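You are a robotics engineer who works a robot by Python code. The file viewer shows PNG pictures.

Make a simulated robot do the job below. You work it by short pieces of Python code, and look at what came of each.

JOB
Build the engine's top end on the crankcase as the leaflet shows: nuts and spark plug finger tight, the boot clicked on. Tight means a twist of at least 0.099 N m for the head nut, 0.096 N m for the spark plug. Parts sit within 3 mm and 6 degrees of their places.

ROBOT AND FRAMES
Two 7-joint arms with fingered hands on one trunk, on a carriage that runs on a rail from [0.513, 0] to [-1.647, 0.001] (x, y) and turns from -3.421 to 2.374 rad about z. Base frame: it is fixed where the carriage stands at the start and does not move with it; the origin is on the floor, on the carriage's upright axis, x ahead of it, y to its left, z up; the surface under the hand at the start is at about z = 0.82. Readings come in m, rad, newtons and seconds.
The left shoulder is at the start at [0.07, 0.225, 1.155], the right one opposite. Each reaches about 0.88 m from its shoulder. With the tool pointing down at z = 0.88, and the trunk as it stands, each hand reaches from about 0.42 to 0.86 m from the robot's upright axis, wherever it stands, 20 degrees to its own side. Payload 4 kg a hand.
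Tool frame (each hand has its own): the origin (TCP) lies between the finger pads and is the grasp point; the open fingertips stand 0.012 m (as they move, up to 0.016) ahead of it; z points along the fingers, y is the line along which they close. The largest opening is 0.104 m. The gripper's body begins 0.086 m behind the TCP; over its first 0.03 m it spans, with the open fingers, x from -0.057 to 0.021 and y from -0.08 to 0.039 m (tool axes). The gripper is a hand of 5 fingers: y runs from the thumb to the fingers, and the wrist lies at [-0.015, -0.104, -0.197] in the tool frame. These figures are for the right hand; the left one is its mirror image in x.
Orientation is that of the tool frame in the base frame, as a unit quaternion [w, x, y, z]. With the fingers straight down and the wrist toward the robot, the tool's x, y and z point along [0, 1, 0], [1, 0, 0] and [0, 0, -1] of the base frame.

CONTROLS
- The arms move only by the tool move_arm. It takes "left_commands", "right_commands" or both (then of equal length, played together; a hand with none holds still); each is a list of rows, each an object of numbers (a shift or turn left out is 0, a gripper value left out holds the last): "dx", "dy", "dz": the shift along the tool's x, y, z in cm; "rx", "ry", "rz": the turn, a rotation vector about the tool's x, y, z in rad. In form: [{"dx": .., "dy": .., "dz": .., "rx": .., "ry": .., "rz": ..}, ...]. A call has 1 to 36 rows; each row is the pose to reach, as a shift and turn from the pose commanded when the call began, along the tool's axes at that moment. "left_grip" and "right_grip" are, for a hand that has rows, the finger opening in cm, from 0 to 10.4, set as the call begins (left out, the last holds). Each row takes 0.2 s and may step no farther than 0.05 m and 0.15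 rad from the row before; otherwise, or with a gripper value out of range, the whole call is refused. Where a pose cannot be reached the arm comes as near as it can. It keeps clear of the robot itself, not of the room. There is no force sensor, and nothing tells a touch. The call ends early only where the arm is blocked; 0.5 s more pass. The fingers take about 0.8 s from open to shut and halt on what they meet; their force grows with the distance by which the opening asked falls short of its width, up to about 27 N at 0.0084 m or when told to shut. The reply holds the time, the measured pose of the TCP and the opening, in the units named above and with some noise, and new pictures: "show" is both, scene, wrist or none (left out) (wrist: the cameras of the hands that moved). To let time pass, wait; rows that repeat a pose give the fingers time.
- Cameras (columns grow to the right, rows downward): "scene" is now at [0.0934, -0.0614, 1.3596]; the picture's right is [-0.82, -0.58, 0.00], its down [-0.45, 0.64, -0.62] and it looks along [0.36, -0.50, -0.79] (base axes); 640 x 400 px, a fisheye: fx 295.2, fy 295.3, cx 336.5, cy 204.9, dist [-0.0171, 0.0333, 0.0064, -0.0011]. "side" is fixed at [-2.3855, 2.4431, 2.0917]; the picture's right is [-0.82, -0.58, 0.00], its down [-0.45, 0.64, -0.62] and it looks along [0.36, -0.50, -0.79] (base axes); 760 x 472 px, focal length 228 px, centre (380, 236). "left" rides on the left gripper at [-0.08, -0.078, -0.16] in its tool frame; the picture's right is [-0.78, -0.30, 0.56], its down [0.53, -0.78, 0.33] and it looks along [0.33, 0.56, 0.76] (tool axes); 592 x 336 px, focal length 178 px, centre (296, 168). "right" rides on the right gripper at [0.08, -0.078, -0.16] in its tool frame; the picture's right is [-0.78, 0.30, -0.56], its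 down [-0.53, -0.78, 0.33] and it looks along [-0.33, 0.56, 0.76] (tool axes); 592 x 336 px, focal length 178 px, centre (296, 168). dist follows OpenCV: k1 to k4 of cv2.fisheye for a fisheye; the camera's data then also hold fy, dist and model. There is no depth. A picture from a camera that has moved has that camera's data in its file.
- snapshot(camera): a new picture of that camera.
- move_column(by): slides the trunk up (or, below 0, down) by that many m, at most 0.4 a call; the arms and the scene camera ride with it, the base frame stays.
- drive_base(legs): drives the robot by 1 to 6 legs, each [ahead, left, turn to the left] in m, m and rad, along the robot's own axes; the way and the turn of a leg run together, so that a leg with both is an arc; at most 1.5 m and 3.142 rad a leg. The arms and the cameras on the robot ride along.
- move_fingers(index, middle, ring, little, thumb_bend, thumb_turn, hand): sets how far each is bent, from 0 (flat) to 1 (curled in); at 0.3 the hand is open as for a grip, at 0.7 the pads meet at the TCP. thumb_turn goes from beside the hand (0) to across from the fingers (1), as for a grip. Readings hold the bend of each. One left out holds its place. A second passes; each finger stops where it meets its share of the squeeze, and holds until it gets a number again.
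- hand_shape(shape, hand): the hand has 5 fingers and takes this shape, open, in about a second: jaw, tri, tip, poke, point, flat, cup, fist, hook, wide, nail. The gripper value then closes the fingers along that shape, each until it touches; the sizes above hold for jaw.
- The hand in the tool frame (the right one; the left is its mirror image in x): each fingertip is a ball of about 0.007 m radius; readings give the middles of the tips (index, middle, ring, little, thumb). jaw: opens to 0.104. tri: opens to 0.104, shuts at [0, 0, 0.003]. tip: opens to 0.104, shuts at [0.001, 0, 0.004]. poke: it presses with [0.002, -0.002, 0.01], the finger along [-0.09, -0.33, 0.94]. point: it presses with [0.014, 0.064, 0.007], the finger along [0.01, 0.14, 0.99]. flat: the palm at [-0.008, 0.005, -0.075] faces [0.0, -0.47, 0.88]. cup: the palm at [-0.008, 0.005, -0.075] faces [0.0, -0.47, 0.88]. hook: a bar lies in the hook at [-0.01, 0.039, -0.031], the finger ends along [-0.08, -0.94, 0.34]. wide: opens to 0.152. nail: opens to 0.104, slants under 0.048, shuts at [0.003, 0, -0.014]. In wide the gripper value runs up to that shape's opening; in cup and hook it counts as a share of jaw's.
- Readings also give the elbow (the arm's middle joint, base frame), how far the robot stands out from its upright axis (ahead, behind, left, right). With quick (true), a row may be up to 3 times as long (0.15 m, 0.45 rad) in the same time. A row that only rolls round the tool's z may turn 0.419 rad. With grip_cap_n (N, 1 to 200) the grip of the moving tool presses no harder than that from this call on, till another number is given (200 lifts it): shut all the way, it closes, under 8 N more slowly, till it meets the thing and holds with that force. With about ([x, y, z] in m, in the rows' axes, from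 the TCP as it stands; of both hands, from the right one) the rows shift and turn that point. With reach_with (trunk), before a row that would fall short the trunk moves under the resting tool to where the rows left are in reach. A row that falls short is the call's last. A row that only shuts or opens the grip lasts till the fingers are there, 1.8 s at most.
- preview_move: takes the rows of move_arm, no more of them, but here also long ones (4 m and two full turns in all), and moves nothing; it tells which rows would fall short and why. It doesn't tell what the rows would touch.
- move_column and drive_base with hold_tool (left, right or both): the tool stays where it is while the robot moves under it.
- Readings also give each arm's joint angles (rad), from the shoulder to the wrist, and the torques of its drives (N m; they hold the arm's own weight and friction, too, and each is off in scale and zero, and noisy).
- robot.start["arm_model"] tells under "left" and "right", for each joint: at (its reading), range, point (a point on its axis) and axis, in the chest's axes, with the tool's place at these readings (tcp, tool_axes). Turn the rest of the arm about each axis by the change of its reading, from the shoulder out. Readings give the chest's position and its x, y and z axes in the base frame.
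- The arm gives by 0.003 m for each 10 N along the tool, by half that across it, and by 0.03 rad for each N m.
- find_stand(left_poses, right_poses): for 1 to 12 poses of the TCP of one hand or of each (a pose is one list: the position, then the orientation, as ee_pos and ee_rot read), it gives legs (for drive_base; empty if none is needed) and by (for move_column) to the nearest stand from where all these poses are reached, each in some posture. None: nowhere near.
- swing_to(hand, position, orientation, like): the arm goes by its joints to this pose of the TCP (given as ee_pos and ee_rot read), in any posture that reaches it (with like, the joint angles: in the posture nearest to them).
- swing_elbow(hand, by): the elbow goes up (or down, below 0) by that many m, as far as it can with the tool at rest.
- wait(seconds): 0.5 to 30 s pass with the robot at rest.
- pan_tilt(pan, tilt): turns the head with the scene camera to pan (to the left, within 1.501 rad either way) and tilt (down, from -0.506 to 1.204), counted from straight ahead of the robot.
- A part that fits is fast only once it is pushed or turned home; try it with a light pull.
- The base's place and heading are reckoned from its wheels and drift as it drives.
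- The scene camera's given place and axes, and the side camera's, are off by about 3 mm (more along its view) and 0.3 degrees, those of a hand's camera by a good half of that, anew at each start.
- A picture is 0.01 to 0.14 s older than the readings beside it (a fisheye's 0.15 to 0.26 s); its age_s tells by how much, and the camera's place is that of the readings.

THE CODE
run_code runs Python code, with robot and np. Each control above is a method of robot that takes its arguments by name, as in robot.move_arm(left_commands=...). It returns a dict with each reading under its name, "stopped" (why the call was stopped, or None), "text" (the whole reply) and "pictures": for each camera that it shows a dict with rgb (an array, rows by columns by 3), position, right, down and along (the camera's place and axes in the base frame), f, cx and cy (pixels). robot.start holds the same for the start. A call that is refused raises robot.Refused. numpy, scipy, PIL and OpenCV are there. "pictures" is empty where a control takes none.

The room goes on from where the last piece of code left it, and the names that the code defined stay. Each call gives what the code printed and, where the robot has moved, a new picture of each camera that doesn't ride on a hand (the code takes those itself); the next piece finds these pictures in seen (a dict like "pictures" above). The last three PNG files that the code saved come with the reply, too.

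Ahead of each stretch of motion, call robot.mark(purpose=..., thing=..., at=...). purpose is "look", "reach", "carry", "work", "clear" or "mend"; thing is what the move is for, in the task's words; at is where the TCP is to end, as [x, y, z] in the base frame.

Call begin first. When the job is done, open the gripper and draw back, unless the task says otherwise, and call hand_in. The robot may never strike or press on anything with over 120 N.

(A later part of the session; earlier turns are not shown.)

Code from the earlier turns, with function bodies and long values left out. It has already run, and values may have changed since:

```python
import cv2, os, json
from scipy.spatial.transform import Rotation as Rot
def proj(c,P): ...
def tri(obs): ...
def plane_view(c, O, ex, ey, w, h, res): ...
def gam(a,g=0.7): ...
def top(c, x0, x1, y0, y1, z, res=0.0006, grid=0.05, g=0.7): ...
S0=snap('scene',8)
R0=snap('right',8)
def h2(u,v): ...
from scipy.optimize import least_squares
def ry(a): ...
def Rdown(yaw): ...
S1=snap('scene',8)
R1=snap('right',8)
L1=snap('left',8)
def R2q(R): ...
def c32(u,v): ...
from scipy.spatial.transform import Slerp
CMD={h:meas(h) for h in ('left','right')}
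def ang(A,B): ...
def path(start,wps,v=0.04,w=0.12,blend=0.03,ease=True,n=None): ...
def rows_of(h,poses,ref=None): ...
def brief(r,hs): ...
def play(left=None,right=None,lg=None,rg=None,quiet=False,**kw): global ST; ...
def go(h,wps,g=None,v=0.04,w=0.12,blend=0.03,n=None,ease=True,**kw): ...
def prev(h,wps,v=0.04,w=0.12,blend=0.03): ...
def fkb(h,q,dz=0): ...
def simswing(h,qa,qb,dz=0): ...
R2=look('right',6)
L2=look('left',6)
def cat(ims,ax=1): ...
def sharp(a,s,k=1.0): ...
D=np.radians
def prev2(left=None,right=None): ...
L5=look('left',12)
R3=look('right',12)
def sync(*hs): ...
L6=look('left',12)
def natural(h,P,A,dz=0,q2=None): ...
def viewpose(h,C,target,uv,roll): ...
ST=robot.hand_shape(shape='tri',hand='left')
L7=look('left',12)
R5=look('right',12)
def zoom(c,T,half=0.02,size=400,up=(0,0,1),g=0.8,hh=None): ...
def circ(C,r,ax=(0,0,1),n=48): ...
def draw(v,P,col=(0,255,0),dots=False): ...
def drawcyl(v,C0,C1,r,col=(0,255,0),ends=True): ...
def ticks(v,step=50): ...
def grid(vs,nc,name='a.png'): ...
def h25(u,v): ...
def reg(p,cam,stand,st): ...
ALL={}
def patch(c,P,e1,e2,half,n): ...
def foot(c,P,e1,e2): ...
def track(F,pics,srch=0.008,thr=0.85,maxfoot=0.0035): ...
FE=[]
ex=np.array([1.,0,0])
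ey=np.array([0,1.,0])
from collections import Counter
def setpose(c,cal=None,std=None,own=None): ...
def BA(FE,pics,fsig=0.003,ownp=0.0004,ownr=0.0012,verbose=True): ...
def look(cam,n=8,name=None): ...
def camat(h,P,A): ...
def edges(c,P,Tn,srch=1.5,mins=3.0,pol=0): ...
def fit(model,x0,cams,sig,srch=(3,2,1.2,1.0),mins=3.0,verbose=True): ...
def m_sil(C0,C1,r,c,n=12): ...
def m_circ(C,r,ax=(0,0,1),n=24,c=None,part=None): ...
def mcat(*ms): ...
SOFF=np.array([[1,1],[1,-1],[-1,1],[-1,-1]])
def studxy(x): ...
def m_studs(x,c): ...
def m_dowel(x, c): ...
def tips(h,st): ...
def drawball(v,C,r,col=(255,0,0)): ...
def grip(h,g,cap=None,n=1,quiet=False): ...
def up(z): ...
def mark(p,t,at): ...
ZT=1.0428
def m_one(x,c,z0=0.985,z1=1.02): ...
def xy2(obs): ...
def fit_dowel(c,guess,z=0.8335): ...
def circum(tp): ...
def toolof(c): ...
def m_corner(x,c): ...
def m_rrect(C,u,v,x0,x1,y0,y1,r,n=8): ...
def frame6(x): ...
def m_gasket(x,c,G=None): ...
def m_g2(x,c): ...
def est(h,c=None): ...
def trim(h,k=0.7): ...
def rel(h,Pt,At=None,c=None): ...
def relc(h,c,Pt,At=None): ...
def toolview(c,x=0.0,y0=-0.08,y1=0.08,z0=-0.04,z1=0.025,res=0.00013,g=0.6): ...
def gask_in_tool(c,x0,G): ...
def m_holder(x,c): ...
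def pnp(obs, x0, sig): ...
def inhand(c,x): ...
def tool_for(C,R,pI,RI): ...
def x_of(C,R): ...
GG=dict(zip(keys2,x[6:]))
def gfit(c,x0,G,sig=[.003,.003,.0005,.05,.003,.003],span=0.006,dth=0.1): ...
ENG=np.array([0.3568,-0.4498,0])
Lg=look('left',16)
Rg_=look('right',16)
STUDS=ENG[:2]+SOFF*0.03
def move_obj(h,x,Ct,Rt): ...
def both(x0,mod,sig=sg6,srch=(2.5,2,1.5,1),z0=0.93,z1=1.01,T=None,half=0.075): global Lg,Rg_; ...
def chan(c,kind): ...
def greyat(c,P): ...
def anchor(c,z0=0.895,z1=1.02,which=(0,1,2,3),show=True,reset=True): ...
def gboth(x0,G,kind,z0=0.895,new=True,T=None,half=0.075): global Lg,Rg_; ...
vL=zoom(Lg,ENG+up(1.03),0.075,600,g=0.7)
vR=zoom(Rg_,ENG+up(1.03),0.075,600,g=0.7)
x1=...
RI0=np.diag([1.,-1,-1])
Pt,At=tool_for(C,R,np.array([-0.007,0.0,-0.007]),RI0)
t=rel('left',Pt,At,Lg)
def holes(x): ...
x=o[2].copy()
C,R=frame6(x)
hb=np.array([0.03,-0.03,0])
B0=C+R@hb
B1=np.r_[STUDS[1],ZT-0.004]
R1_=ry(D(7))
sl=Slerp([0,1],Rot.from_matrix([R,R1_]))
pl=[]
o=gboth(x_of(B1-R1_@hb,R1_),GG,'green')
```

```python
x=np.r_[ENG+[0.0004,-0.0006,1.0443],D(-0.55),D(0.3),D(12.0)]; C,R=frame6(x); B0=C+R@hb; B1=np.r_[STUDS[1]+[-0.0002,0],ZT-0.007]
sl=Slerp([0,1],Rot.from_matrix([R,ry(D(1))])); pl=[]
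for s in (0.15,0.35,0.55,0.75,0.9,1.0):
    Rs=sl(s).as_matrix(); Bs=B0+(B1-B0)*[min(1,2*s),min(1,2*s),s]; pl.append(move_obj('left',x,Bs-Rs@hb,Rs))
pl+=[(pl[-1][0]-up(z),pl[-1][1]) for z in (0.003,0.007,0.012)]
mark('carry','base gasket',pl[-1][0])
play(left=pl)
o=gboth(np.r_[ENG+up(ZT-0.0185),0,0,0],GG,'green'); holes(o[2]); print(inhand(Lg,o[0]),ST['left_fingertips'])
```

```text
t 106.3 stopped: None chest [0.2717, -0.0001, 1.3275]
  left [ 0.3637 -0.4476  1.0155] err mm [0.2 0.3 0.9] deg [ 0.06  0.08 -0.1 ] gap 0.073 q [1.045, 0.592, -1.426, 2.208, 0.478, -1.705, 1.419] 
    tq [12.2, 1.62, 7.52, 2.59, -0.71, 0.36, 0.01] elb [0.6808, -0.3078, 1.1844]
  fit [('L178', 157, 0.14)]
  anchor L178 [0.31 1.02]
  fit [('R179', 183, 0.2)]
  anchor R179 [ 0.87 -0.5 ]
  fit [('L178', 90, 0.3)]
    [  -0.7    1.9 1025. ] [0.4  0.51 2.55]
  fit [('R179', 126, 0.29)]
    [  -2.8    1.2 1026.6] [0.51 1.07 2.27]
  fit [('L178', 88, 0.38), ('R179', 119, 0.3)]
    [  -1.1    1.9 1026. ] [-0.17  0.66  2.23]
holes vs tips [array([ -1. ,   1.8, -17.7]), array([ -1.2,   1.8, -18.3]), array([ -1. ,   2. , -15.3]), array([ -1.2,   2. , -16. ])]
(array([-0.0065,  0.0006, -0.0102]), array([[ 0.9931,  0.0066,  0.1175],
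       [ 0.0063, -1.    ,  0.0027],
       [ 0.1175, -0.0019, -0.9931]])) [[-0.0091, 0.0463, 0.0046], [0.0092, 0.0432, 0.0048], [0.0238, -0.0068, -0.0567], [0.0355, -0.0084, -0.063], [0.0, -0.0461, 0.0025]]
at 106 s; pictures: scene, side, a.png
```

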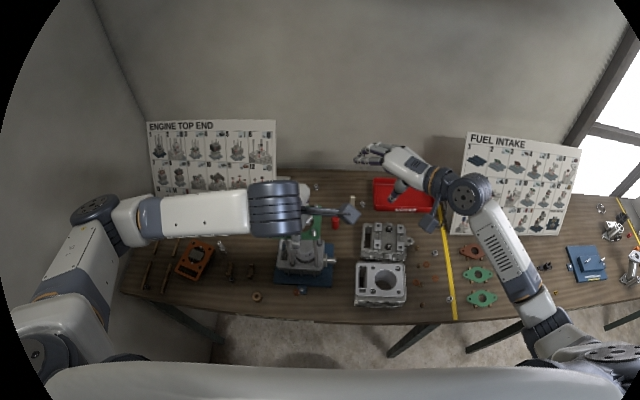

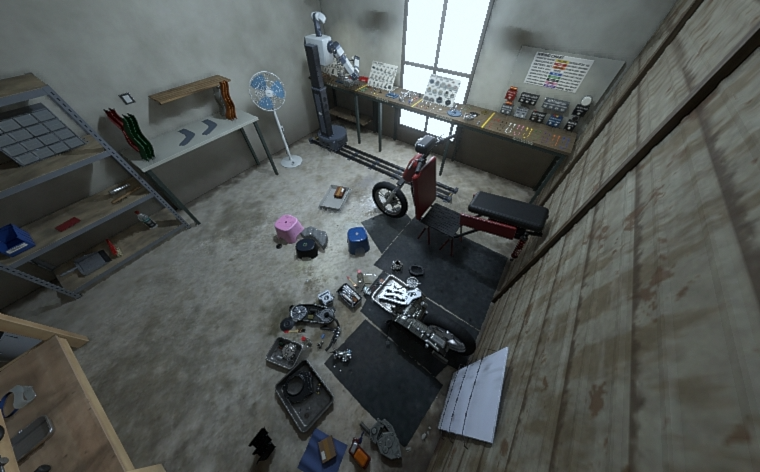

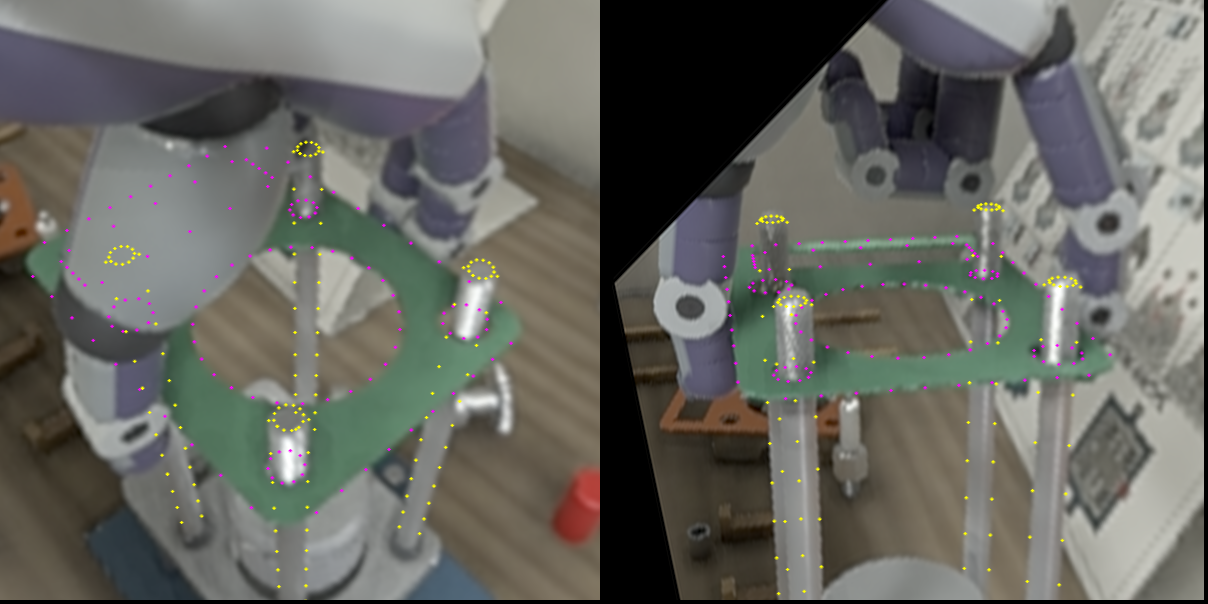

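```python
P0,A0c=CMD['left']
mark('clear','base gasket',P0+up(0.06))
play(left=[(P0+[0,-0.001,0],A0c)]*3,lg=10.4,grip_cap_n=30,quiet=True)
go('left',[(P0+up(0.055),Rdown(D(-95)))],v=0.025)
Lg=look('left',12); Rg_=look('right',12)
grid([zoom(Lg,ENG+up(0.9)+[0.01,0,0],0.085,600,g=0.8),zoom(Rg_,ENG+up(0.95),0.1,600,g=0.8)],2)
```

```text
t 108.5 stopped: None chest [0.27, 0.0008, 1.3264]
  left [ 0.3639 -0.4496  1.0686] err mm [ 0.4 -1.7 -1. ] deg [-0.12 -0.22 -0.04] gap 0.0965 q [1.126, 0.667, -1.33, 2.286, 0.637, -1.637, 1.337] 
    tq [12.35, 1.54, 7.74, 1.56, -0.57, 0.53, -0.05] elb [0.7003, -0.3056, 1.212]
at 112 s; pictures: scene, side, a.png
```

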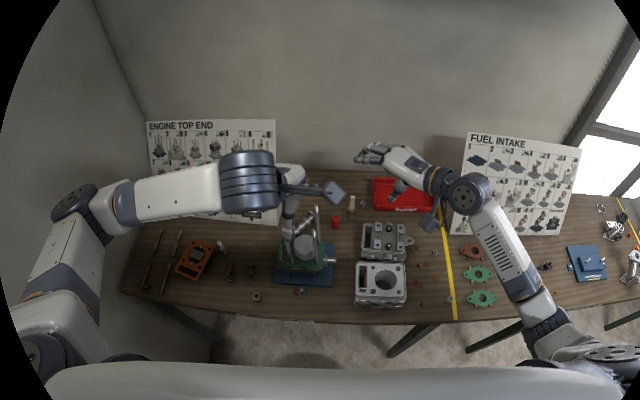

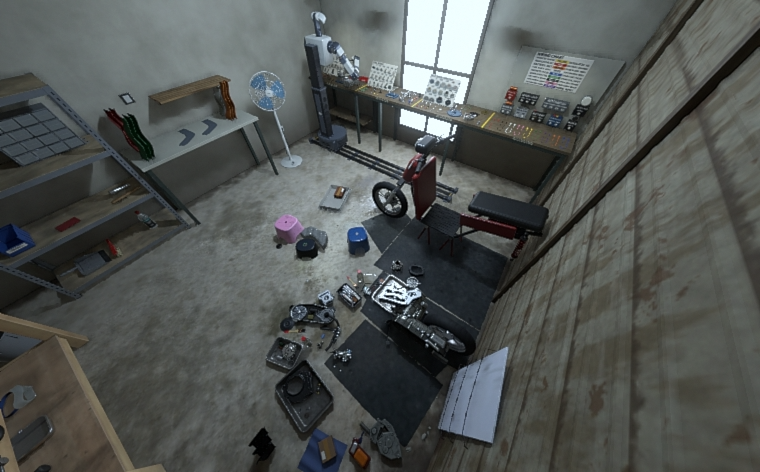

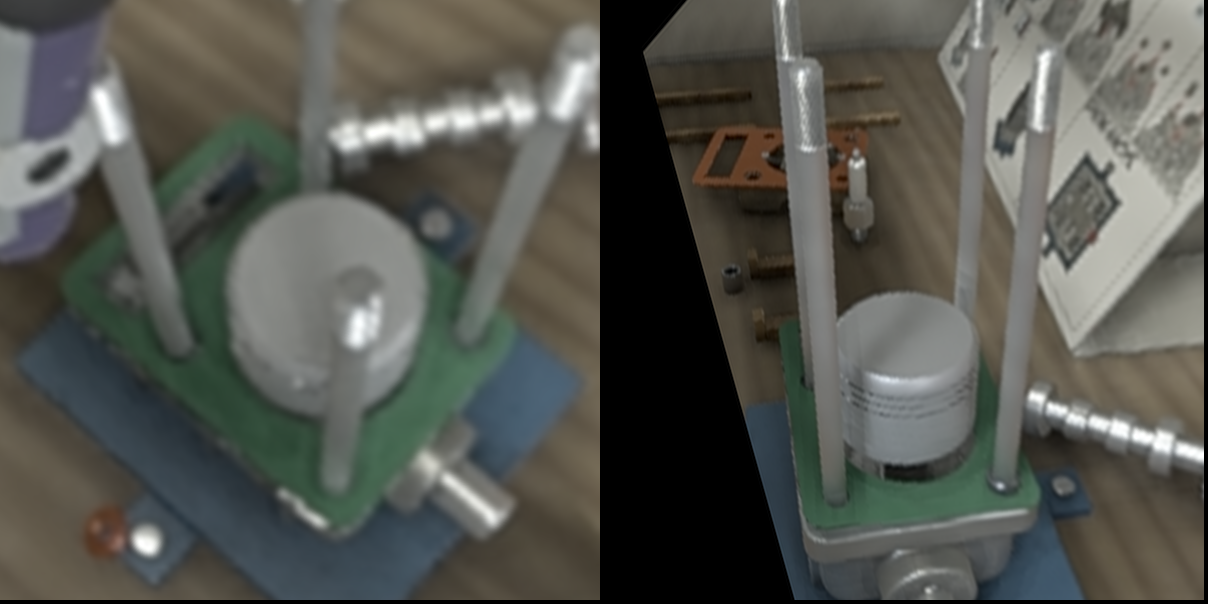

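```python
Lg=look('left',24); Rg_=look('right',24); anchor(Lg); anchor(Rg_)
for cams in ([Lg],[Rg_],[Lg,Rg_]):
    x=fit(lambda x,c:m_gasket(x,c,GG),np.r_[ENG+up(0.886),0,0,0],[chan(c,'green') for c in cams],[.0005,.0005,.004,.01,.06,.06],srch=(2,1.5,1),mins=6); print(((x[:3]-ENG)*1000).round(1),np.degrees(x[3:]).round(1))
def m_deck(x,c):
    C=ENG+up(x[0]); return m_rrect(C,ex,ey,x[1],x[2],-x[3],x[3],0.008,12)
xd=fit(m_deck,[0.884,-0.042,0.071,0.043],[L6,L7,ALL['L134'],ALL['L138'],R5],[.002]*4,srch=(2,1.5,1)); print(xd)
vs=[zoom(c,ENG+up(0.888)+[0,0,0],0.055,440,g=0.8) for c in (Rg_,ALL['R148'])]+[zoom(Lg,[*STUDS[0],0.888],0.025,440,g=0.8)]
vs+=[zoom(c,[*STUDS[0],0.888],0.025,440,g=0.7) for c in (Rg_,ALL['R148'])]+[zoom(Rg_,[*STUDS[3],0.888],0.025,440,g=0.8)]
grid(vs,3)
```

```text
fit [('L182', 211, 0.13)]
  anchor L182 [0.41 0.27]
  fit [('R183', 201, 0.17)]
  anchor R183 [ 0.91 -0.43]
  fit [('L182', 97, 0.35)]
[  0.1   0.5 889.7] [0.3 4.5 1.1]
  fit [('R183', 53, 0.21)]
[ -0.5   0.1 885.3] [ 0.5 -1.5  1.8]
  fit [('L182', 96, 0.36), ('R183', 59, 0.25)]
[  0.2   0.3 888. ] [ 0.6  3.2 -0. ]
  fit [('L6', 17, 0.52), ('L7', 39, 0.32), ('L134', 37, 0.21), ('L138', 36, 0.13), ('R5', 28, 0.22)]
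[ 0.881  -0.0438  0.0699  0.0425]
at 121 s; pictures: a.png
```

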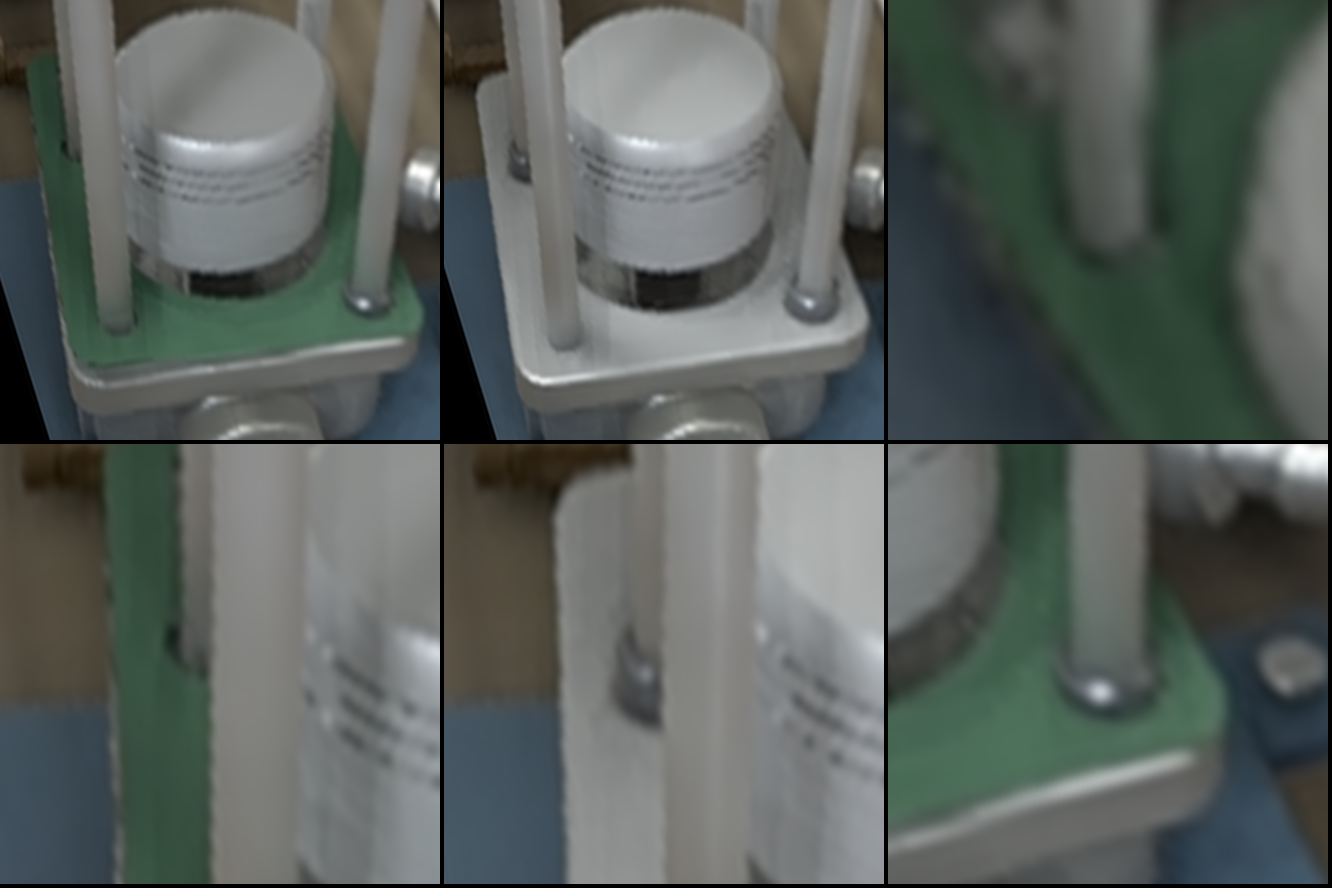

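```python
An=ry(D(35))@Rdown(D(-90)); TH=np.array([0,-0.057,0.003])
Pn=np.array([0.442,-0.394,0.897])-An@TH; print(Pn,natural('left',Pn,An)[::6].round(2))
mark('mend','base gasket: nudge it over the near dowel',Pn)
Am=ry(D(12))@Rdown(D(-92))
go('left',[(np.array([0.455,-0.46,1.07]),Am),(np.array([0.47,-0.46,0.97]),ry(D(30))@Rdown(D(-90))),(Pn,An)],v=0.035,blend=0.025)
Lg=look('left',24); anchor(Lg,0.895,0.98); print(ST['left_fingertips'])
v=zoom(Lg,ENG+[0.02,0.01,0.887],0.06,560,g=0.7); v2=ticks(zoom(Lg,[*STUDS[0],0.887],0.018,560,g=0.7))
grid([v,v2],2)
```

```text
[ 0.4437 -0.451   0.8995] [[ 0.03 -0.38  0.52  1.96  0.47 -1.51 -0.39  0.38 -0.09  1.01  0.02]
 [-0.12  0.01  0.18  1.96  0.68 -1.26 -0.01  0.5  -0.04  0.99  0.41]
 [-0.13  0.43 -0.13  1.96  0.79 -0.96  0.36  0.64 -0.04  1.02  0.56]
 [ 0.05  0.83 -0.55  1.96  0.76 -0.64  0.8   0.74 -0.08  1.09  0.56]
 [ 0.65  1.08 -1.37  1.96  0.35 -0.39  1.58  0.79 -0.16  1.19  0.56]]
t 123.4 stopped: None chest [0.2699, 0.0006, 1.3262]
  left [ 0.4462 -0.4529  0.8999] err mm [ 2.5 -1.9  0.4] deg [-0.    0.17 -0.  ] gap 0.0965 q [0.539, 1.068, -1.23, 1.95, 0.449, -0.407, 1.436] 
    tq [8.24, 7.15, 7.58, 4.05, -0.18, 0.95, -0.02] elb [0.7901, -0.1496, 1.176]
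  fit [('L184', 111, 0.13)]
  anchor L184 [-0.6  -0.26]
[[-0.0093, 0.0574, 0.0027], [0.0095, 0.0594, 0.0037], [0.0238, -0.0072, -0.055], [0.0358, -0.0081, -0.0614], [-0.0001, -0.0588, 0.0017]]
at 127 s; pictures: scene, side, a.png
```

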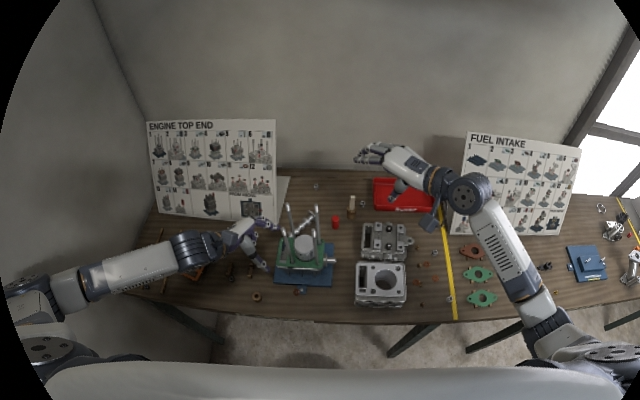

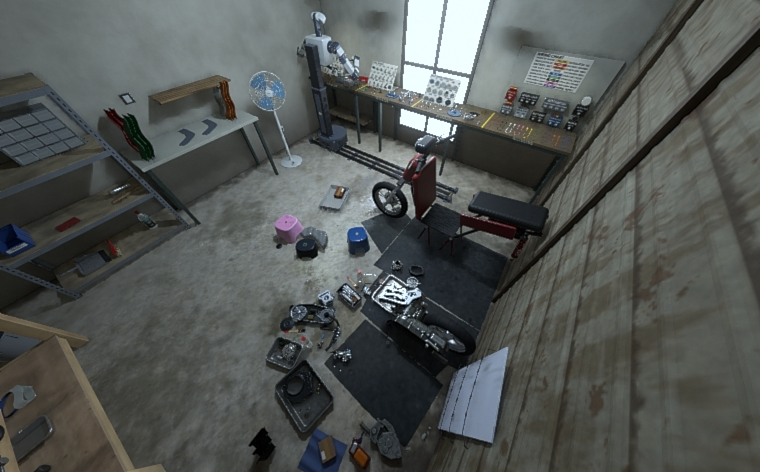

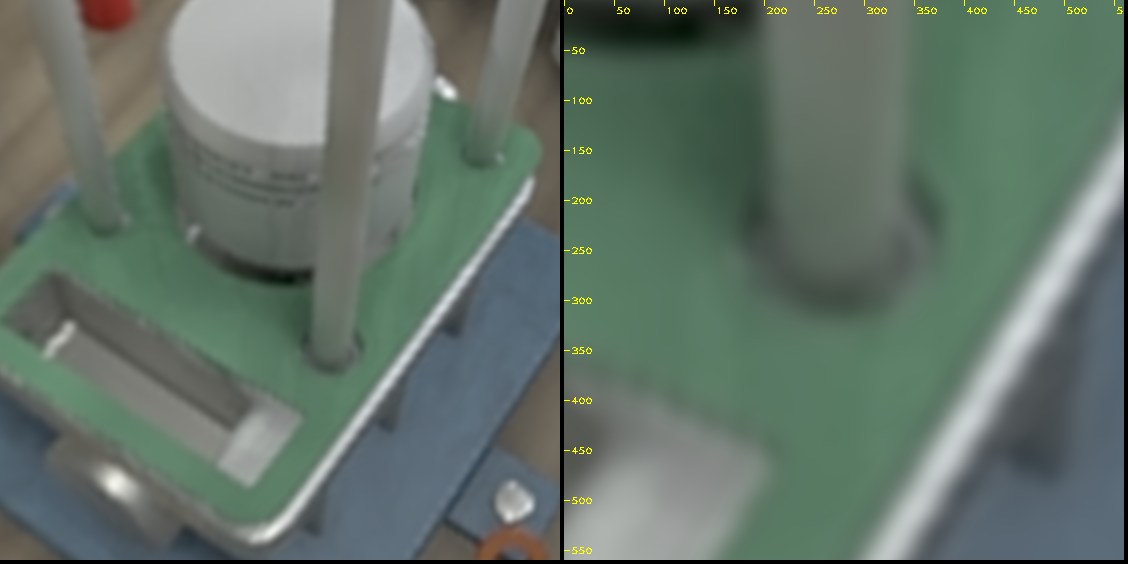

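```python
Lg=look('left',6); anchor(Lg,0.895,0.98); Rg_=look('right',6); anchor(Rg_)
def m_gvis(x,c,G=None):
    P,T=m_gasket(x,c,G or GG); d=P-c['position']; ok=np.ones(len(P),bool)
    for ctr,r,z0,z1 in [(ENG[:2],0.027,0.892,0.93)]+[(p,0.0055,0.88,1.045) for p in STUDS]:
        for s in np.linspace(0.4,0.99,120):
            Q=c['position']+d*s; ok&=~((np.linalg.norm(Q[:,:2]-ctr,axis=1)<r)&(Q[:,2]>z0)&(Q[:,2]<z1))
    return ok
x0=np.r_[ENG+up(0.886),0,0.03,0]; OKS={c['name']:m_gvis(x0,c) for c in (Lg,Rg_)}
def mg(x,c): P,T=m_gasket(x,c,GG); k=OKS[c['name']]; return P[k],T[k]
for cams in ([Lg],[Rg_],[Lg,Rg_]):
    x=fit(mg,x0,[chan(c,'green') for c in cams],[.0005,.0005,.004,.01,.06,.06],srch=(2,1.5,1),mins=6); print(((x[:3]-ENG)*1000).round(1),np.degrees(x[3:]).round(1))
C,R=frame6(x); print('near edge',C+R@[0.058,0.042,0],'A',C+R@[0.03,0.03,0],'D',C+R@[-0.03,-0.03,0])
vs=[]
for c in (Lg,Rg_):
    v=zoom(c,ENG+[0.01,0,0.887],0.07,600,g=0.7); draw(v,mg(x,c)[0],(255,0,255),True); vs.append(v)
grid(vs,2)
```

```text
fit [('L185', 119, 0.14)]
  anchor L185 [-0.72 -0.31]
  fit [('R186', 191, 0.14)]
  anchor R186 [ 0.88 -0.44]
  fit [('L185', 59, 0.22)]
[ -0.7  -0.6 887. ] [0.2 3.1 1.8]
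  fit [('R186', 39, 0.14)]
[ -0.4   0.1 888.8] [ 0.1  2.4 -0.3]
  fit [('L185', 55, 0.25), ('R186', 37, 0.27)]
[ -0.5   0.  888.3] [0.4 3.7 0.8]
near edge [ 0.414  -0.4074  0.8903] A [ 0.3861 -0.4196  0.8899] D [ 0.3265 -0.4799  0.8867]
at 131 s; pictures: a.png
```

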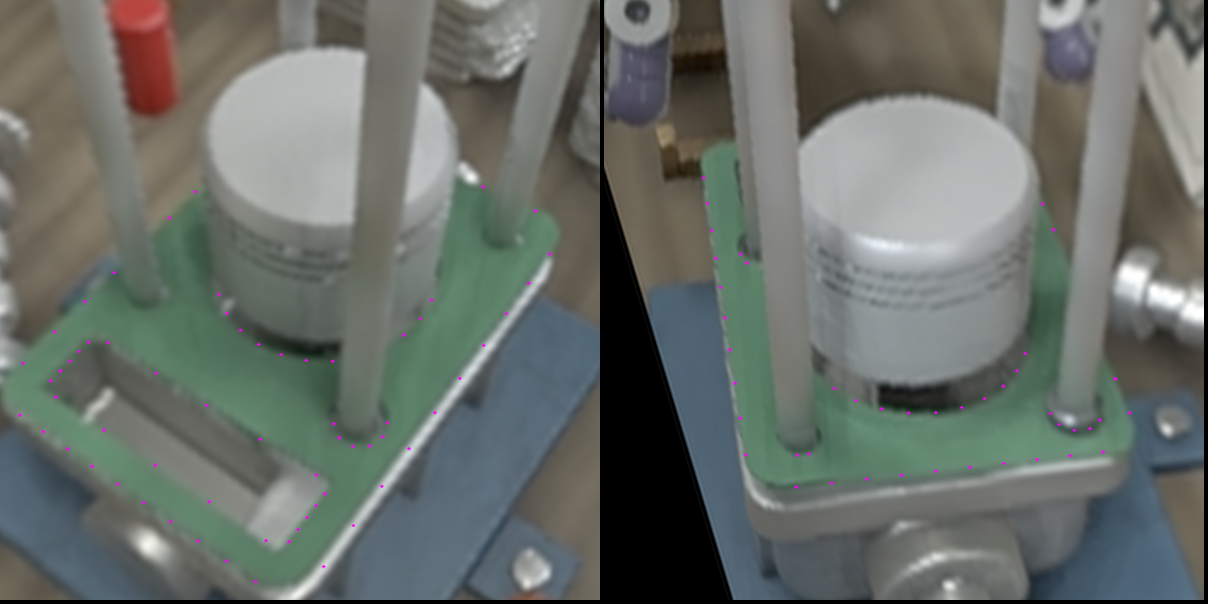

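```python
TH=np.array([0,-0.0578,0.0025])
t=rel('left',np.array([0.413,-0.3965,0.8925])-An@TH,None,Lg)
go('left',[t],v=0.01)
def gcheck():
    global Lg,Rg_,OKS
    Lg=look('left',6); anchor(Lg,0.895,0.98,show=False); Rg_=look('right',6); anchor(Rg_,show=False)
    OKS={c['name']:m_gvis(x0,c) for c in (Lg,Rg_)}
    x=fit(mg,x0,[chan(c,'green') for c in (Lg,Rg_)],[.0005,.0005,.004,.01,.06,.06],srch=(2,1.5,1),mins=6); print(((x[:3]-ENG)*1000).round(1),np.degrees(x[3:]).round(1))
    return [ticks(zoom(Lg,[0.40,-0.412,0.887],0.03,440,g=0.7)),ticks(zoom(Rg_,[0.40,-0.412,0.889],0.03,440,g=0.7))]
vs=gcheck()
P0,A0c=CMD['left']
play(left=[(P0+[0,-d,0],A0c) for d in (0.001,0.002,0.003,0.004,0.005)])
vs+=gcheck(); grid(vs,2)
```

```text
t 134.1 stopped: None chest [0.2698, 0.0006, 1.3262]
  left [ 0.4111 -0.4535  0.894 ] err mm [-1.7 -1.7 -0.5] deg [-0.    0.17 -0.  ] gap 0.0965 q [0.501, 0.979, -1.196, 1.953, 0.375, -0.49, 1.466] 
    tq [8.31, 6.55, 7.39, 4.09, -0.26, 0.95, -0.05] elb [0.7725, -0.1579, 1.1494]
  fit [('L187', 48, 0.24), ('R188', 36, 0.29)]
[ -1.    0.2 888. ] [0.4 3.2 2. ]
t 139.2 stopped: None chest [0.2699, 0.0007, 1.3262]
  left [ 0.4125 -0.4571  0.8951] err mm [-0.3 -0.3  0.6] deg [-0.    0.17 -0.  ] gap 0.0965 q [0.515, 0.977, -1.201, 1.943, 0.394, -0.485, 1.456] 
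    tq [9.22, 6.07, 6.96, 3.86, -0.11, 0.98, -0.11] elb [0.7706, -0.1607, 1.1502]
  fit [('L189', 43, 0.36), ('R190', 36, 0.27)]
[ -1.1   0.4 888.4] [0.6 5.  0.8]
at 141 s; pictures: scene, side, a.png
```

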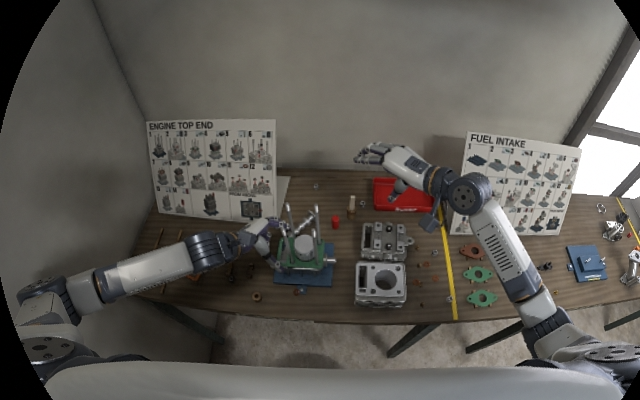

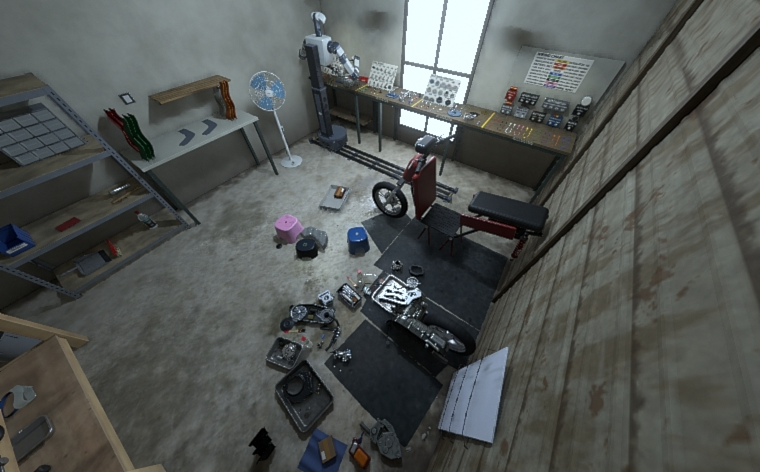

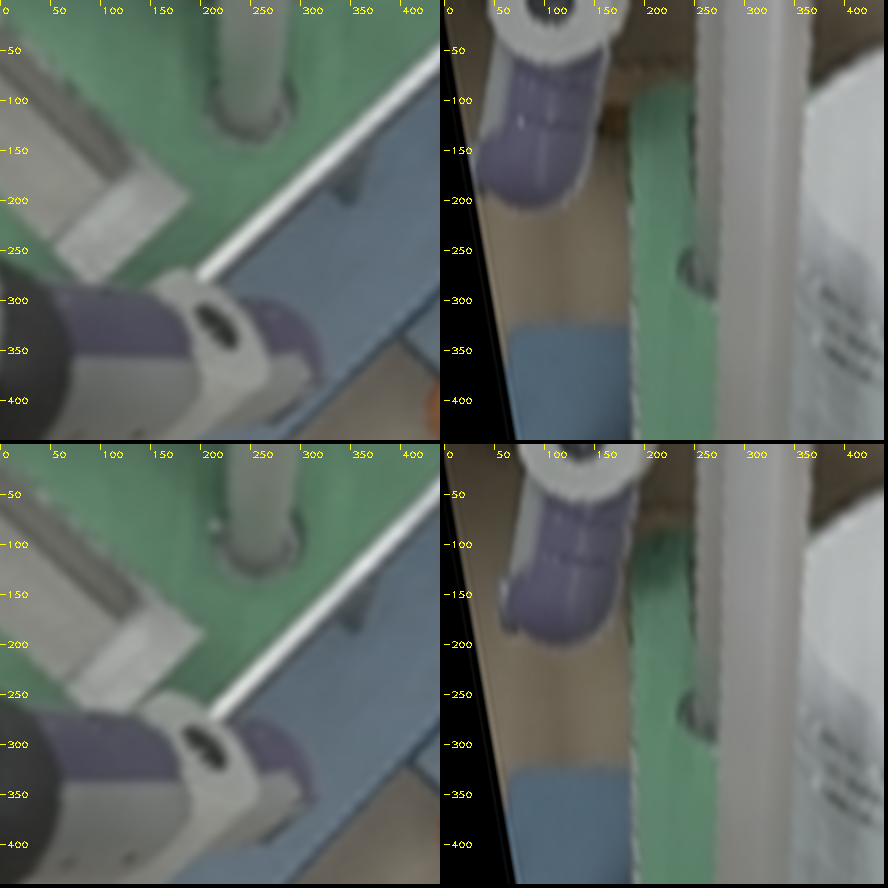

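```python
P0,A0c=CMD['left']
play(left=[(P0+[0,-d,-0.0005],A0c) for d in (0.0012,0.002,0.0027,0.0033)])
vs=gcheck()+[zoom(Rg_,ENG+up(0.888),0.055,440,g=0.8)]; grid(vs,3)
```

```text
t 144.4 stopped: None chest [0.2699, 0.0006, 1.3262]
  left [ 0.412  -0.4618  0.8936] err mm [-0.8 -1.7 -0.4] deg [-0.    0.17 -0.  ] gap 0.0965 q [0.524, 0.97, -1.204, 1.934, 0.401, -0.485, 1.449] 
    tq [9.01, 6.31, 7.45, 4.02, -0.24, 0.92, -0.02] elb [0.7739, -0.1584, 1.1509]
  fit [('L191', 42, 0.32), ('R192', 38, 0.25)]
[ -0.2   0.3 884.3] [-0.7 -0.7  0. ]
at 147 s; pictures: scene, side, a.png
```

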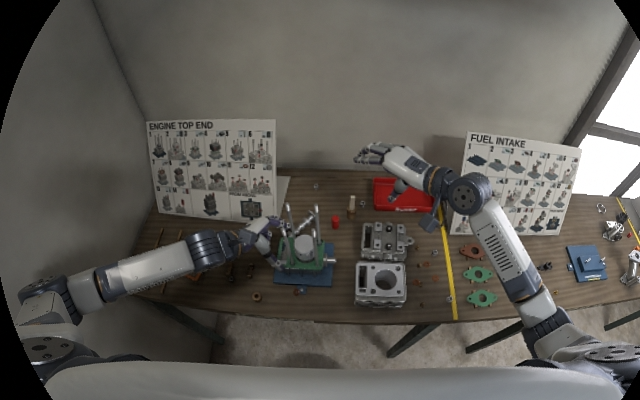

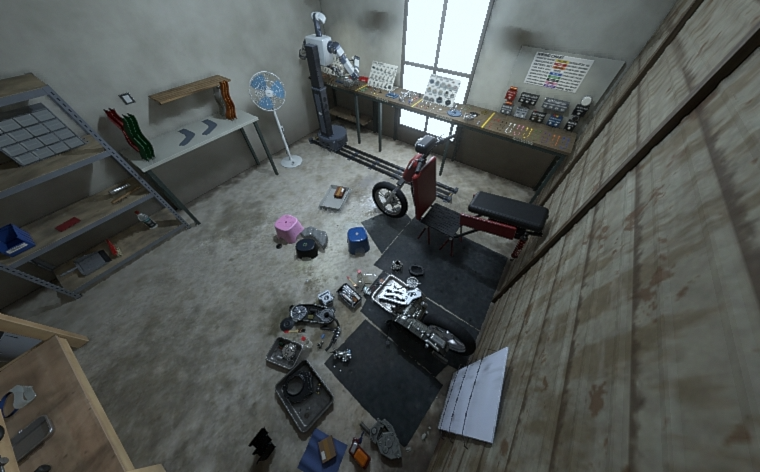

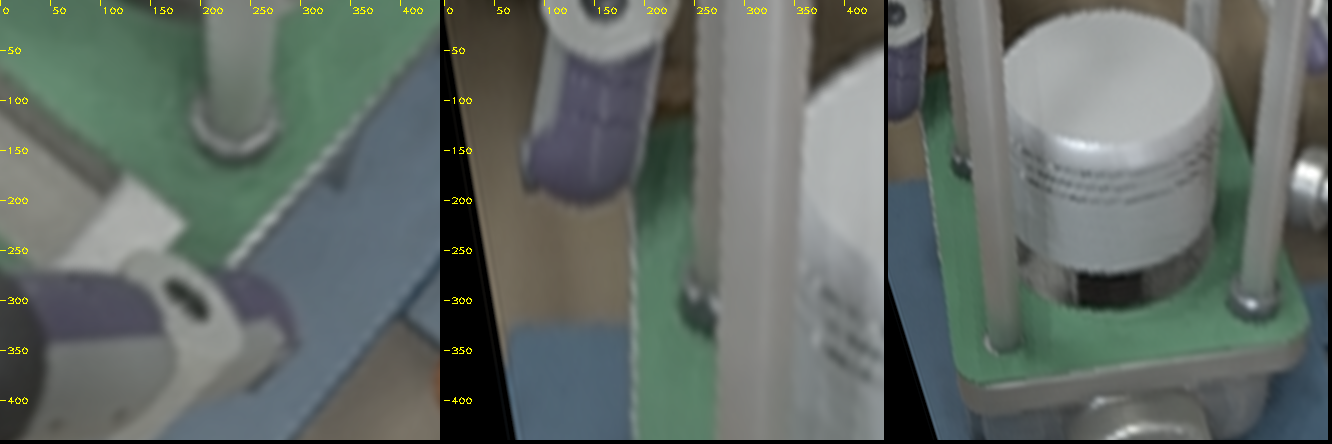

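```python
CD=dict(x0=-0.042,x1=0.070,w=0.042,rb=0.0255,s0=0.046,s1=0.062,sw=0.016,rbig=0.0062,rs=0.0047,sa=-0.031)
ck=list(CD)
def m_c2(x,c): return m_gasket(x[:6],c,dict(zip(ck,x[6:])))
print(tri([(R1,*h2(167,973-672+672-672+0)),(R3,*h25(327,435))]) if False else '')
print(tri([(R3,*h25(262,436)),(L1,*h2(1031,605)),(R1,*h2(94,972-672)),(S1,*c32(1092,702))]))
print(tri([(R3,*h25(387,436)),(L1,*h2(1051,510)),(R1,*h2(234,967-672)),(S1,*c32(1165,615))]))
PA=tri([(R3,*h25(262,436)),(L1,*h2(1031,605)),(R1,*h2(94,972-672)),(S1,*c32(1092,702))])[0]
xc=fit(m_c2,[PA[0]-0.03,PA[1]-0.03,PA[2],0,0,0]+list(CD.values()),[R0,R1,R3,L1,L2,R2,S1],[.004,.004,.004,.05,.002,.002]+[.002]*10,srch=(2.5,1.5,1,0.8),mins=3); print(xc[:6],dict(zip(ck,xc[6:].round(4).tolist())))
CD=dict(zip(ck,xc[6:])); xc=xc[:6]
vs=[]
for c in (R1,L1,S1,R3,ALL['L138'],L7):
    v=zoom(c,xc[:3]+[0.012,0,-0.035],0.095,440,g=0.7); draw(v,m_gasket(xc,c,CD)[0],(255,0,255),True); vs.append(v)
grid(vs,3)
```

```text
(array([ 0.1952, -0.3555,  0.8898]), [[0.3, 0.2], [-0.4, 0.2], [-0.2, 0.2], [0.1, -0.4]])
(array([ 0.1347, -0.4146,  0.8896]), [[-0.2, 0.2], [-0.2, -0.1], [0.1, -0.1], [0.1, -0.1]])
  fit [('R0', 99, 0.17), ('R1', 128, 0.13), ('R3', 128, 0.12), ('L1', 128, 0.18), ('L2', 128, 0.16), ('R2', 127, 0.12), ('S1', 124, 0.38)]
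[ 0.1651 -0.3852  0.89   -0.0187 -0.0011  0.0006] {'x0': -0.0416, 'x1': 0.0701, 'w': 0.0413, 'rb': 0.0262, 's0': 0.0449, 's1': 0.063, 'sw': 0.0181, 'rbig': 0.0063, 'rs': 0.0044, 'sa': -0.033}
at 147 s; pictures: a.png
```

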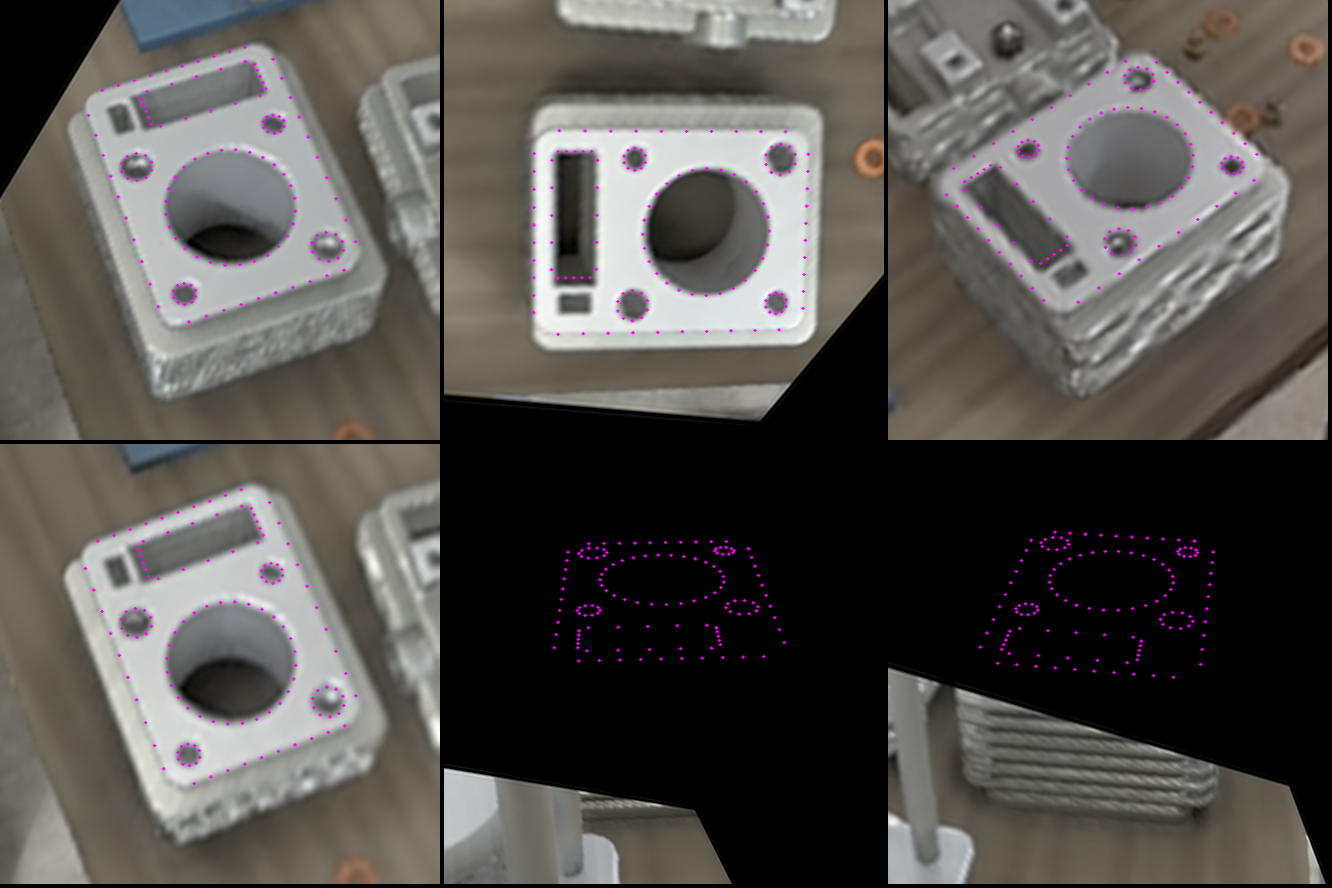

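```python
use=['L0','R0','S0','L1','R1','S1','L2','R2','S2','L3','L4','L5','R3','L6','R4','S4','L7','R5','S5','L120','L125','L132','L134','L138','L141','L147','L150','L155','L158','L159','L160','L162','L163','L166','L168','L172','L174','L182','L184','L189','R183']
use=[ALL[k] for k in use if k in ALL]
for c in use:
    if c['name'] not in ('L0','R0','S0','L1','R1','S1','L2','R2','S2','L3','L4','L5','R3','L6','R4','S4','L7','R5','S5'): c['own']=np.zeros(6); setpose(c)
FE=[F for F in FE if not (F['P'][2]<0.85 and (np.linalg.norm(F['P'][:2]-[0.533,-0.455])<0.01 or np.linalg.norm(F['P'][:2]-[0.475,-0.432])<0.01))]
L134=ALL['L134']; L138=ALL['L138']
for P,ref,half in [((0.366,-0.376,0.829),L134,0.009),((0.378,-0.364,0.825),L138,0.009),((0.506,-0.399,0.832),L138,0.008),((0.506,-0.433,0.832),L138,0.008),((0.567,-0.399,0.832),ALL['L120'],0.008),((0.458,-0.566,0.824),L138,0.012),((0.3597,-0.7124,0.829),L5,0.012),((0.290,-0.565,0.865),ALL['L132'],0.012),((0.445,-0.388,0.83),L138,0.009),((0.7585,-0.523,0.8268),ALL['L150'],0.009),((0.7585,-0.32,0.8268),ALL['L162'],0.009)]:
    FE.append(dict(P=np.array(P),e1=ex,e2=ey,half=half,ref=ref))
for it in range(2):
    for F in FE: F['obs']=track(F,use,srch=0.005,thr=0.86,maxfoot=0.004)
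    BA(FE,use,fsig=0.0005,ownp=0.0006,verbose=False)
print(Counter(o_[0]['name'] for F in FE if len(F['obs'])>1 for o_ in F['obs']))
print({c['name']:(c['own'][:3]*1000).round(1).tolist() for c in use if c['cam']=='left'})
cs=[c for c in use if c['name'] in ('L6','L7','R5','L134','L138','L132','L182','L184','L189','R183','L120','L125')]
OKs={}
zs=np.linspace(0.895,1.02,20)
for c in cs: OKs[c['name']]=[greyat(c,np.array([[*STUDS[k],z] for z in zs])) for k in range(4)]
def m_st(x,c):
    out=[]
    for k,p in enumerate(studxy(np.r_[x[:3],x[3],x[3]])):
        P,T=m_sil([*(p+x[4:6]*(0.895-ZT)),0.895],[*(p+x[4:6]*(1.02-ZT)),1.02],0.004,c,20); m=np.tile(OKs[c['name']][k],2); out.append((P[m],T[m]))
    return mcat(*out)
x=fit(m_st,[0.3568,-0.4498,0,0.06,0,0],cs,[.003,.003,.02,.001,.005,.005],srch=(1.5,1,1)); print(x)
```

```text
left [ 1.1  1.  -4.2  1.   0.7  2.2 -0.2] +- [0.3 0.3 0.4 0.6 0.7 0.7 0.5]
right [ 1.2  0.4  3.  -1.9 -2.7  1.   0.1] +- [0.9 0.8 0.7 1.4 1.6 1.  0.5]
scene [ 3.8  1.9  2.7 -1.1  1.  -7.6 -0. ] +- [0.7 0.9 0.7 1.3 1.  1.  0.5]
stand 0 [ 0.4  0.8 -0.7]
stand 1 [ 0.  -0.   0.2]
cost 420.08609030982325 n 3023
left [ 1.1  1.  -4.2  1.   0.7  2.2 -0.2] +- [0.3 0.3 0.4 0.6 0.7 0.7 0.5]
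right [ 1.   0.5  2.9 -1.7 -2.4  1.   0.1] +- [0.9 0.8 0.7 1.5 1.6 1.  0.5]
scene [ 3.7  2.   2.7 -1.   1.1 -7.6 -0. ] +- [0.7 0.9 0.7 1.3 1.  1.  0.5]
stand 0 [ 0.6  0.8 -0.8]
stand 1 [ 0.1 -0.   0.2]
cost 413.2998519409396 n 3042
Counter({'S1': 73, 'S2': 72, 'S5': 69, 'L4': 64, 'L5': 58, 'L3': 58, 'L134': 55, 'S4': 52, 'L6': 44, 'L172': 42, 'L120': 42, 'L168': 37, 'L174': 37, 'L184': 37, 'L7': 36, 'S0': 36, 'L189': 35, 'L125': 35, 'L132': 35, 'L159': 34, 'R2': 29, 'R3': 27, 'L158': 23, 'L147': 23, 'R1': 23, 'L138': 21, 'L141': 20, 'L166': 18, 'R4': 17, 'R0': 11, 'R5': 11, 'R183': 11, 'L182': 10, 'L1': 9, 'L163': 5, 'L2': 4, 'L150': 2, 'L155': 2, 'L0': 2, 'L160': 1, 'L162': 1})
{'L0': [-0.2, 0.0, -0.1], 'L1': [0.4, -0.4, -0.3], 'L2': [0.0, 0.1, -0.1], 'L3': [0.1, -0.2, -0.8], 'L4': [-0.4, -0.8, -0.0], 'L5': [-0.3, 0.9, -0.5], 'L6': [0.4, -1.4, 0.2], 'L7': [0.0, 0.5, 0.2], 'L120': [1.0, 0.2, 0.0], 'L125': [-0.6, -0.1, 0.0], 'L132': [-0.1, -0.2, 1.1], 'L134': [0.3, -0.8, -0.4], 'L138': [-0.2, 0.3, -0.4], 'L141': [1.1, -0.4, -0.4], 'L147': [-0.1, 0.1, -0.7], 'L150': [0.0, -0.8, 0.0], 'L155': [0.5, 0.0, -0.1], 'L158': [-0.7, 0.3, 0.6], 'L159': [-0.2, -0.4, 0.6], 'L160': [0.4, 0.4, -0.0], 'L162': [0.4, 0.2, -0.0], 'L163': [-1.3, -0.2, 0.6], 'L166': [-0.3, -0.1, 0.4], 'L168': [0.2, 0.9, 0.6], 'L172': [-1.3, 0.5, -0.7], 'L174': [0.5, 1.1, 0.4], 'L182': [-0.4, 0.1, 0.6], 'L184': [-0.0, 1.3, -0.3], 'L189': [0.8, -0.8, -0.5]}
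  fit [('L6', 26, 0.36), ('L7', 69, 0.2), ('R5', 111, 0.46), ('L120', 11, 0.15), ('L125', 152, 0.22), ('L132', 155, 0.21), ('L134', 75, 0.18), ('L138', 37, 0.19), ('L182', 138, 0.15), ('L184', 91, 0.22), ('L189', 89, 0.34), ('R183', 108, 0.49)]
[ 0.3569 -0.4492  0.0007  0.0601  0.0003  0.0043]
at 147 s; pictures: none, as the robot has not moved
```

```python
ENG=np.array([0.3568,-0.4495,0]); STUDS=ENG[:2]+SOFF*0.03
GOODF=[F for F in FE if len(F['obs'])>=4]
def anchor(c,z0=0.895,z1=1.02,which=(0,1,2,3),show=True,skip=None):
    c['own']=np.zeros(6); setpose(c); Ps=[];uvs=[]
    for F in GOODF:
        if skip and skip(F['P']): continue
        ob=track(F,[c],srch=0.004,thr=0.88,maxfoot=0.004)
        if len(ob)==2: Ps.append(F['P']); uvs.append(ob[1][1])
    Ps=np.array(Ps).reshape(-1,3); uvs=np.array(uvs).reshape(-1,2); sig=np.array([.0008]*3+[.0015]*3)*(1.5 if c['cam']=='scene' else 1)
    own=np.zeros(6); SP=np.zeros((0,3)); ST_=np.zeros((0,3))
    if z1>z0 and len(which):
        zs=np.linspace(z0,z1,20); out=[]
        for k in which:
            P,T=m_sil([*STUDS[k],z0],[*STUDS[k],z1],0.004,c,20); m=np.tile(greyat(c,np.array([[*STUDS[k],z] for z in zs])),2); out.append((P[m],T[m]))
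        SP,ST_=mcat(*out)
    for sr in (1.5,1.1):
        e=edges(c,SP,ST_,sr) if len(SP) else np.zeros((0,6))
        def f(x):
            setpose(c,own=x); r=[]
            if len(Ps): r.append(((proj(c,Ps)-uvs)/0.25).ravel())
            if len(e): r.append(((proj(c,SP[e[:,0].astype(int)])-e[:,1:3])*e[:,3:5]).sum(1)/0.35)
            r=np.concatenate(r) if r else np.zeros(0)
            return np.r_[np.sign(r)*np.sqrt(2*np.log1p(r*r/2)),x/sig]
        own=least_squares(f,own,x_scale=sig).x; c['own']=own; setpose(c)
    if show: print('  anchor',c['name'],len(Ps),len(e),(own*1000).round(1))
xc=fit(lambda x,c:m_gasket(x,c,CD),xc,[R0,R1,R3,L1,L2,R2],[.004,.004,.004,.05,.001,.001],srch=(1.5,1,0.8)); print(xc)
ims=[]
for c in (L1,R0,R3,R1): ims.append(np.array(top(c,0.06,0.26,-0.59,-0.31,0.882,0.00062,grid=0.02,g=0.9)))
grid(ims,4)
C,R=frame6(xc)
def side(c,O,e1,w,z0,z1,res=0.0003,g=0.7):
    a=gam(plane_view(c,np.array([O[0],O[1],z1]),e1,[0,0,-1],w,z1-z0,res),g).astype(np.uint8).copy()
    for z in np.arange(np.ceil(z0*100)/100,z1,0.01): v=int((z1-z)/res); cv2.line(a,(0,v),(8,v),(255,255,0),1); cv2.putText(a,'%.2f'%z,(10,v+4),cv2.FONT_HERSHEY_PLAIN,0.8,(255,255,0),1)
    for s in np.arange(0,w,0.02): u=int(s/res); p=np.array(O[:2])+s*np.array(e1[:2]); cv2.line(a,(u,0),(u,8),(255,255,0),1); cv2.putText(a,'%.3f'%(p[0] if abs(e1[0])>0.7 else p[1]),(u+2,18),cv2.FONT_HERSHEY_PLAIN,0.8,(255,255,0),1)
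    return a
cands=[c for c in ALL.values() if c['cam']=='left' and (lambda u:5<u[0]<587 and 5<u[1]<331)(proj(c,np.array([0.237,-0.385,0.885])))]; print([(c['name'],c['position'].round(2).tolist()) for c in cands])
grid([side(c,[0.237,-0.46],[0,1,0],0.15,0.81,0.90,0.00035) for c in (L7,cands[-1],S0)],3,'b.png')
```

```text
fit [('R0', 97, 0.12), ('R1', 128, 0.13), ('R3', 128, 0.13), ('L1', 127, 0.12), ('L2', 128, 0.13), ('R2', 127, 0.13)]
[ 0.1653 -0.3862  0.8912 -0.0155 -0.0012  0.0011]
[('L1', [0.27, -0.48, 1.42]), ('L2', [0.27, -0.48, 1.59]), ('L123', [0.31, -0.36, 1.22]), ('L125', [0.31, -0.36, 1.22]), ('L128', [0.31, -0.36, 1.22]), ('L130', [0.31, -0.37, 1.21]), ('L132', [0.31, -0.37, 1.24]), ('L141', [0.37, -0.3, 1.22]), ('L143', [0.37, -0.31, 1.21]), ('L145', [0.37, -0.3, 1.18]), ('L147', [0.37, -0.31, 1.23]), ('L166', [0.28, -0.38, 1.22]), ('L168', [0.31, -0.38, 1.23]), ('L170', [0.33, -0.38, 1.22]), ('L172', [0.33, -0.38, 1.22]), ('L174', [0.38, -0.32, 1.18]), ('L176', [0.3, -0.37, 1.2]), ('L178', [0.27, -0.37, 1.17]), ('L180', [0.29, -0.36, 1.23]), ('L182', [0.29, -0.36, 1.23]), ('L184', [0.47, -0.37, 1.08]), ('L185', [0.47, -0.37, 1.08]), ('L187', [0.44, -0.37, 1.07]), ('L189', [0.44, -0.38, 1.07]), ('L191', [0.44, -0.38, 1.07])]
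at 147 s; pictures: a.png, b.png
```

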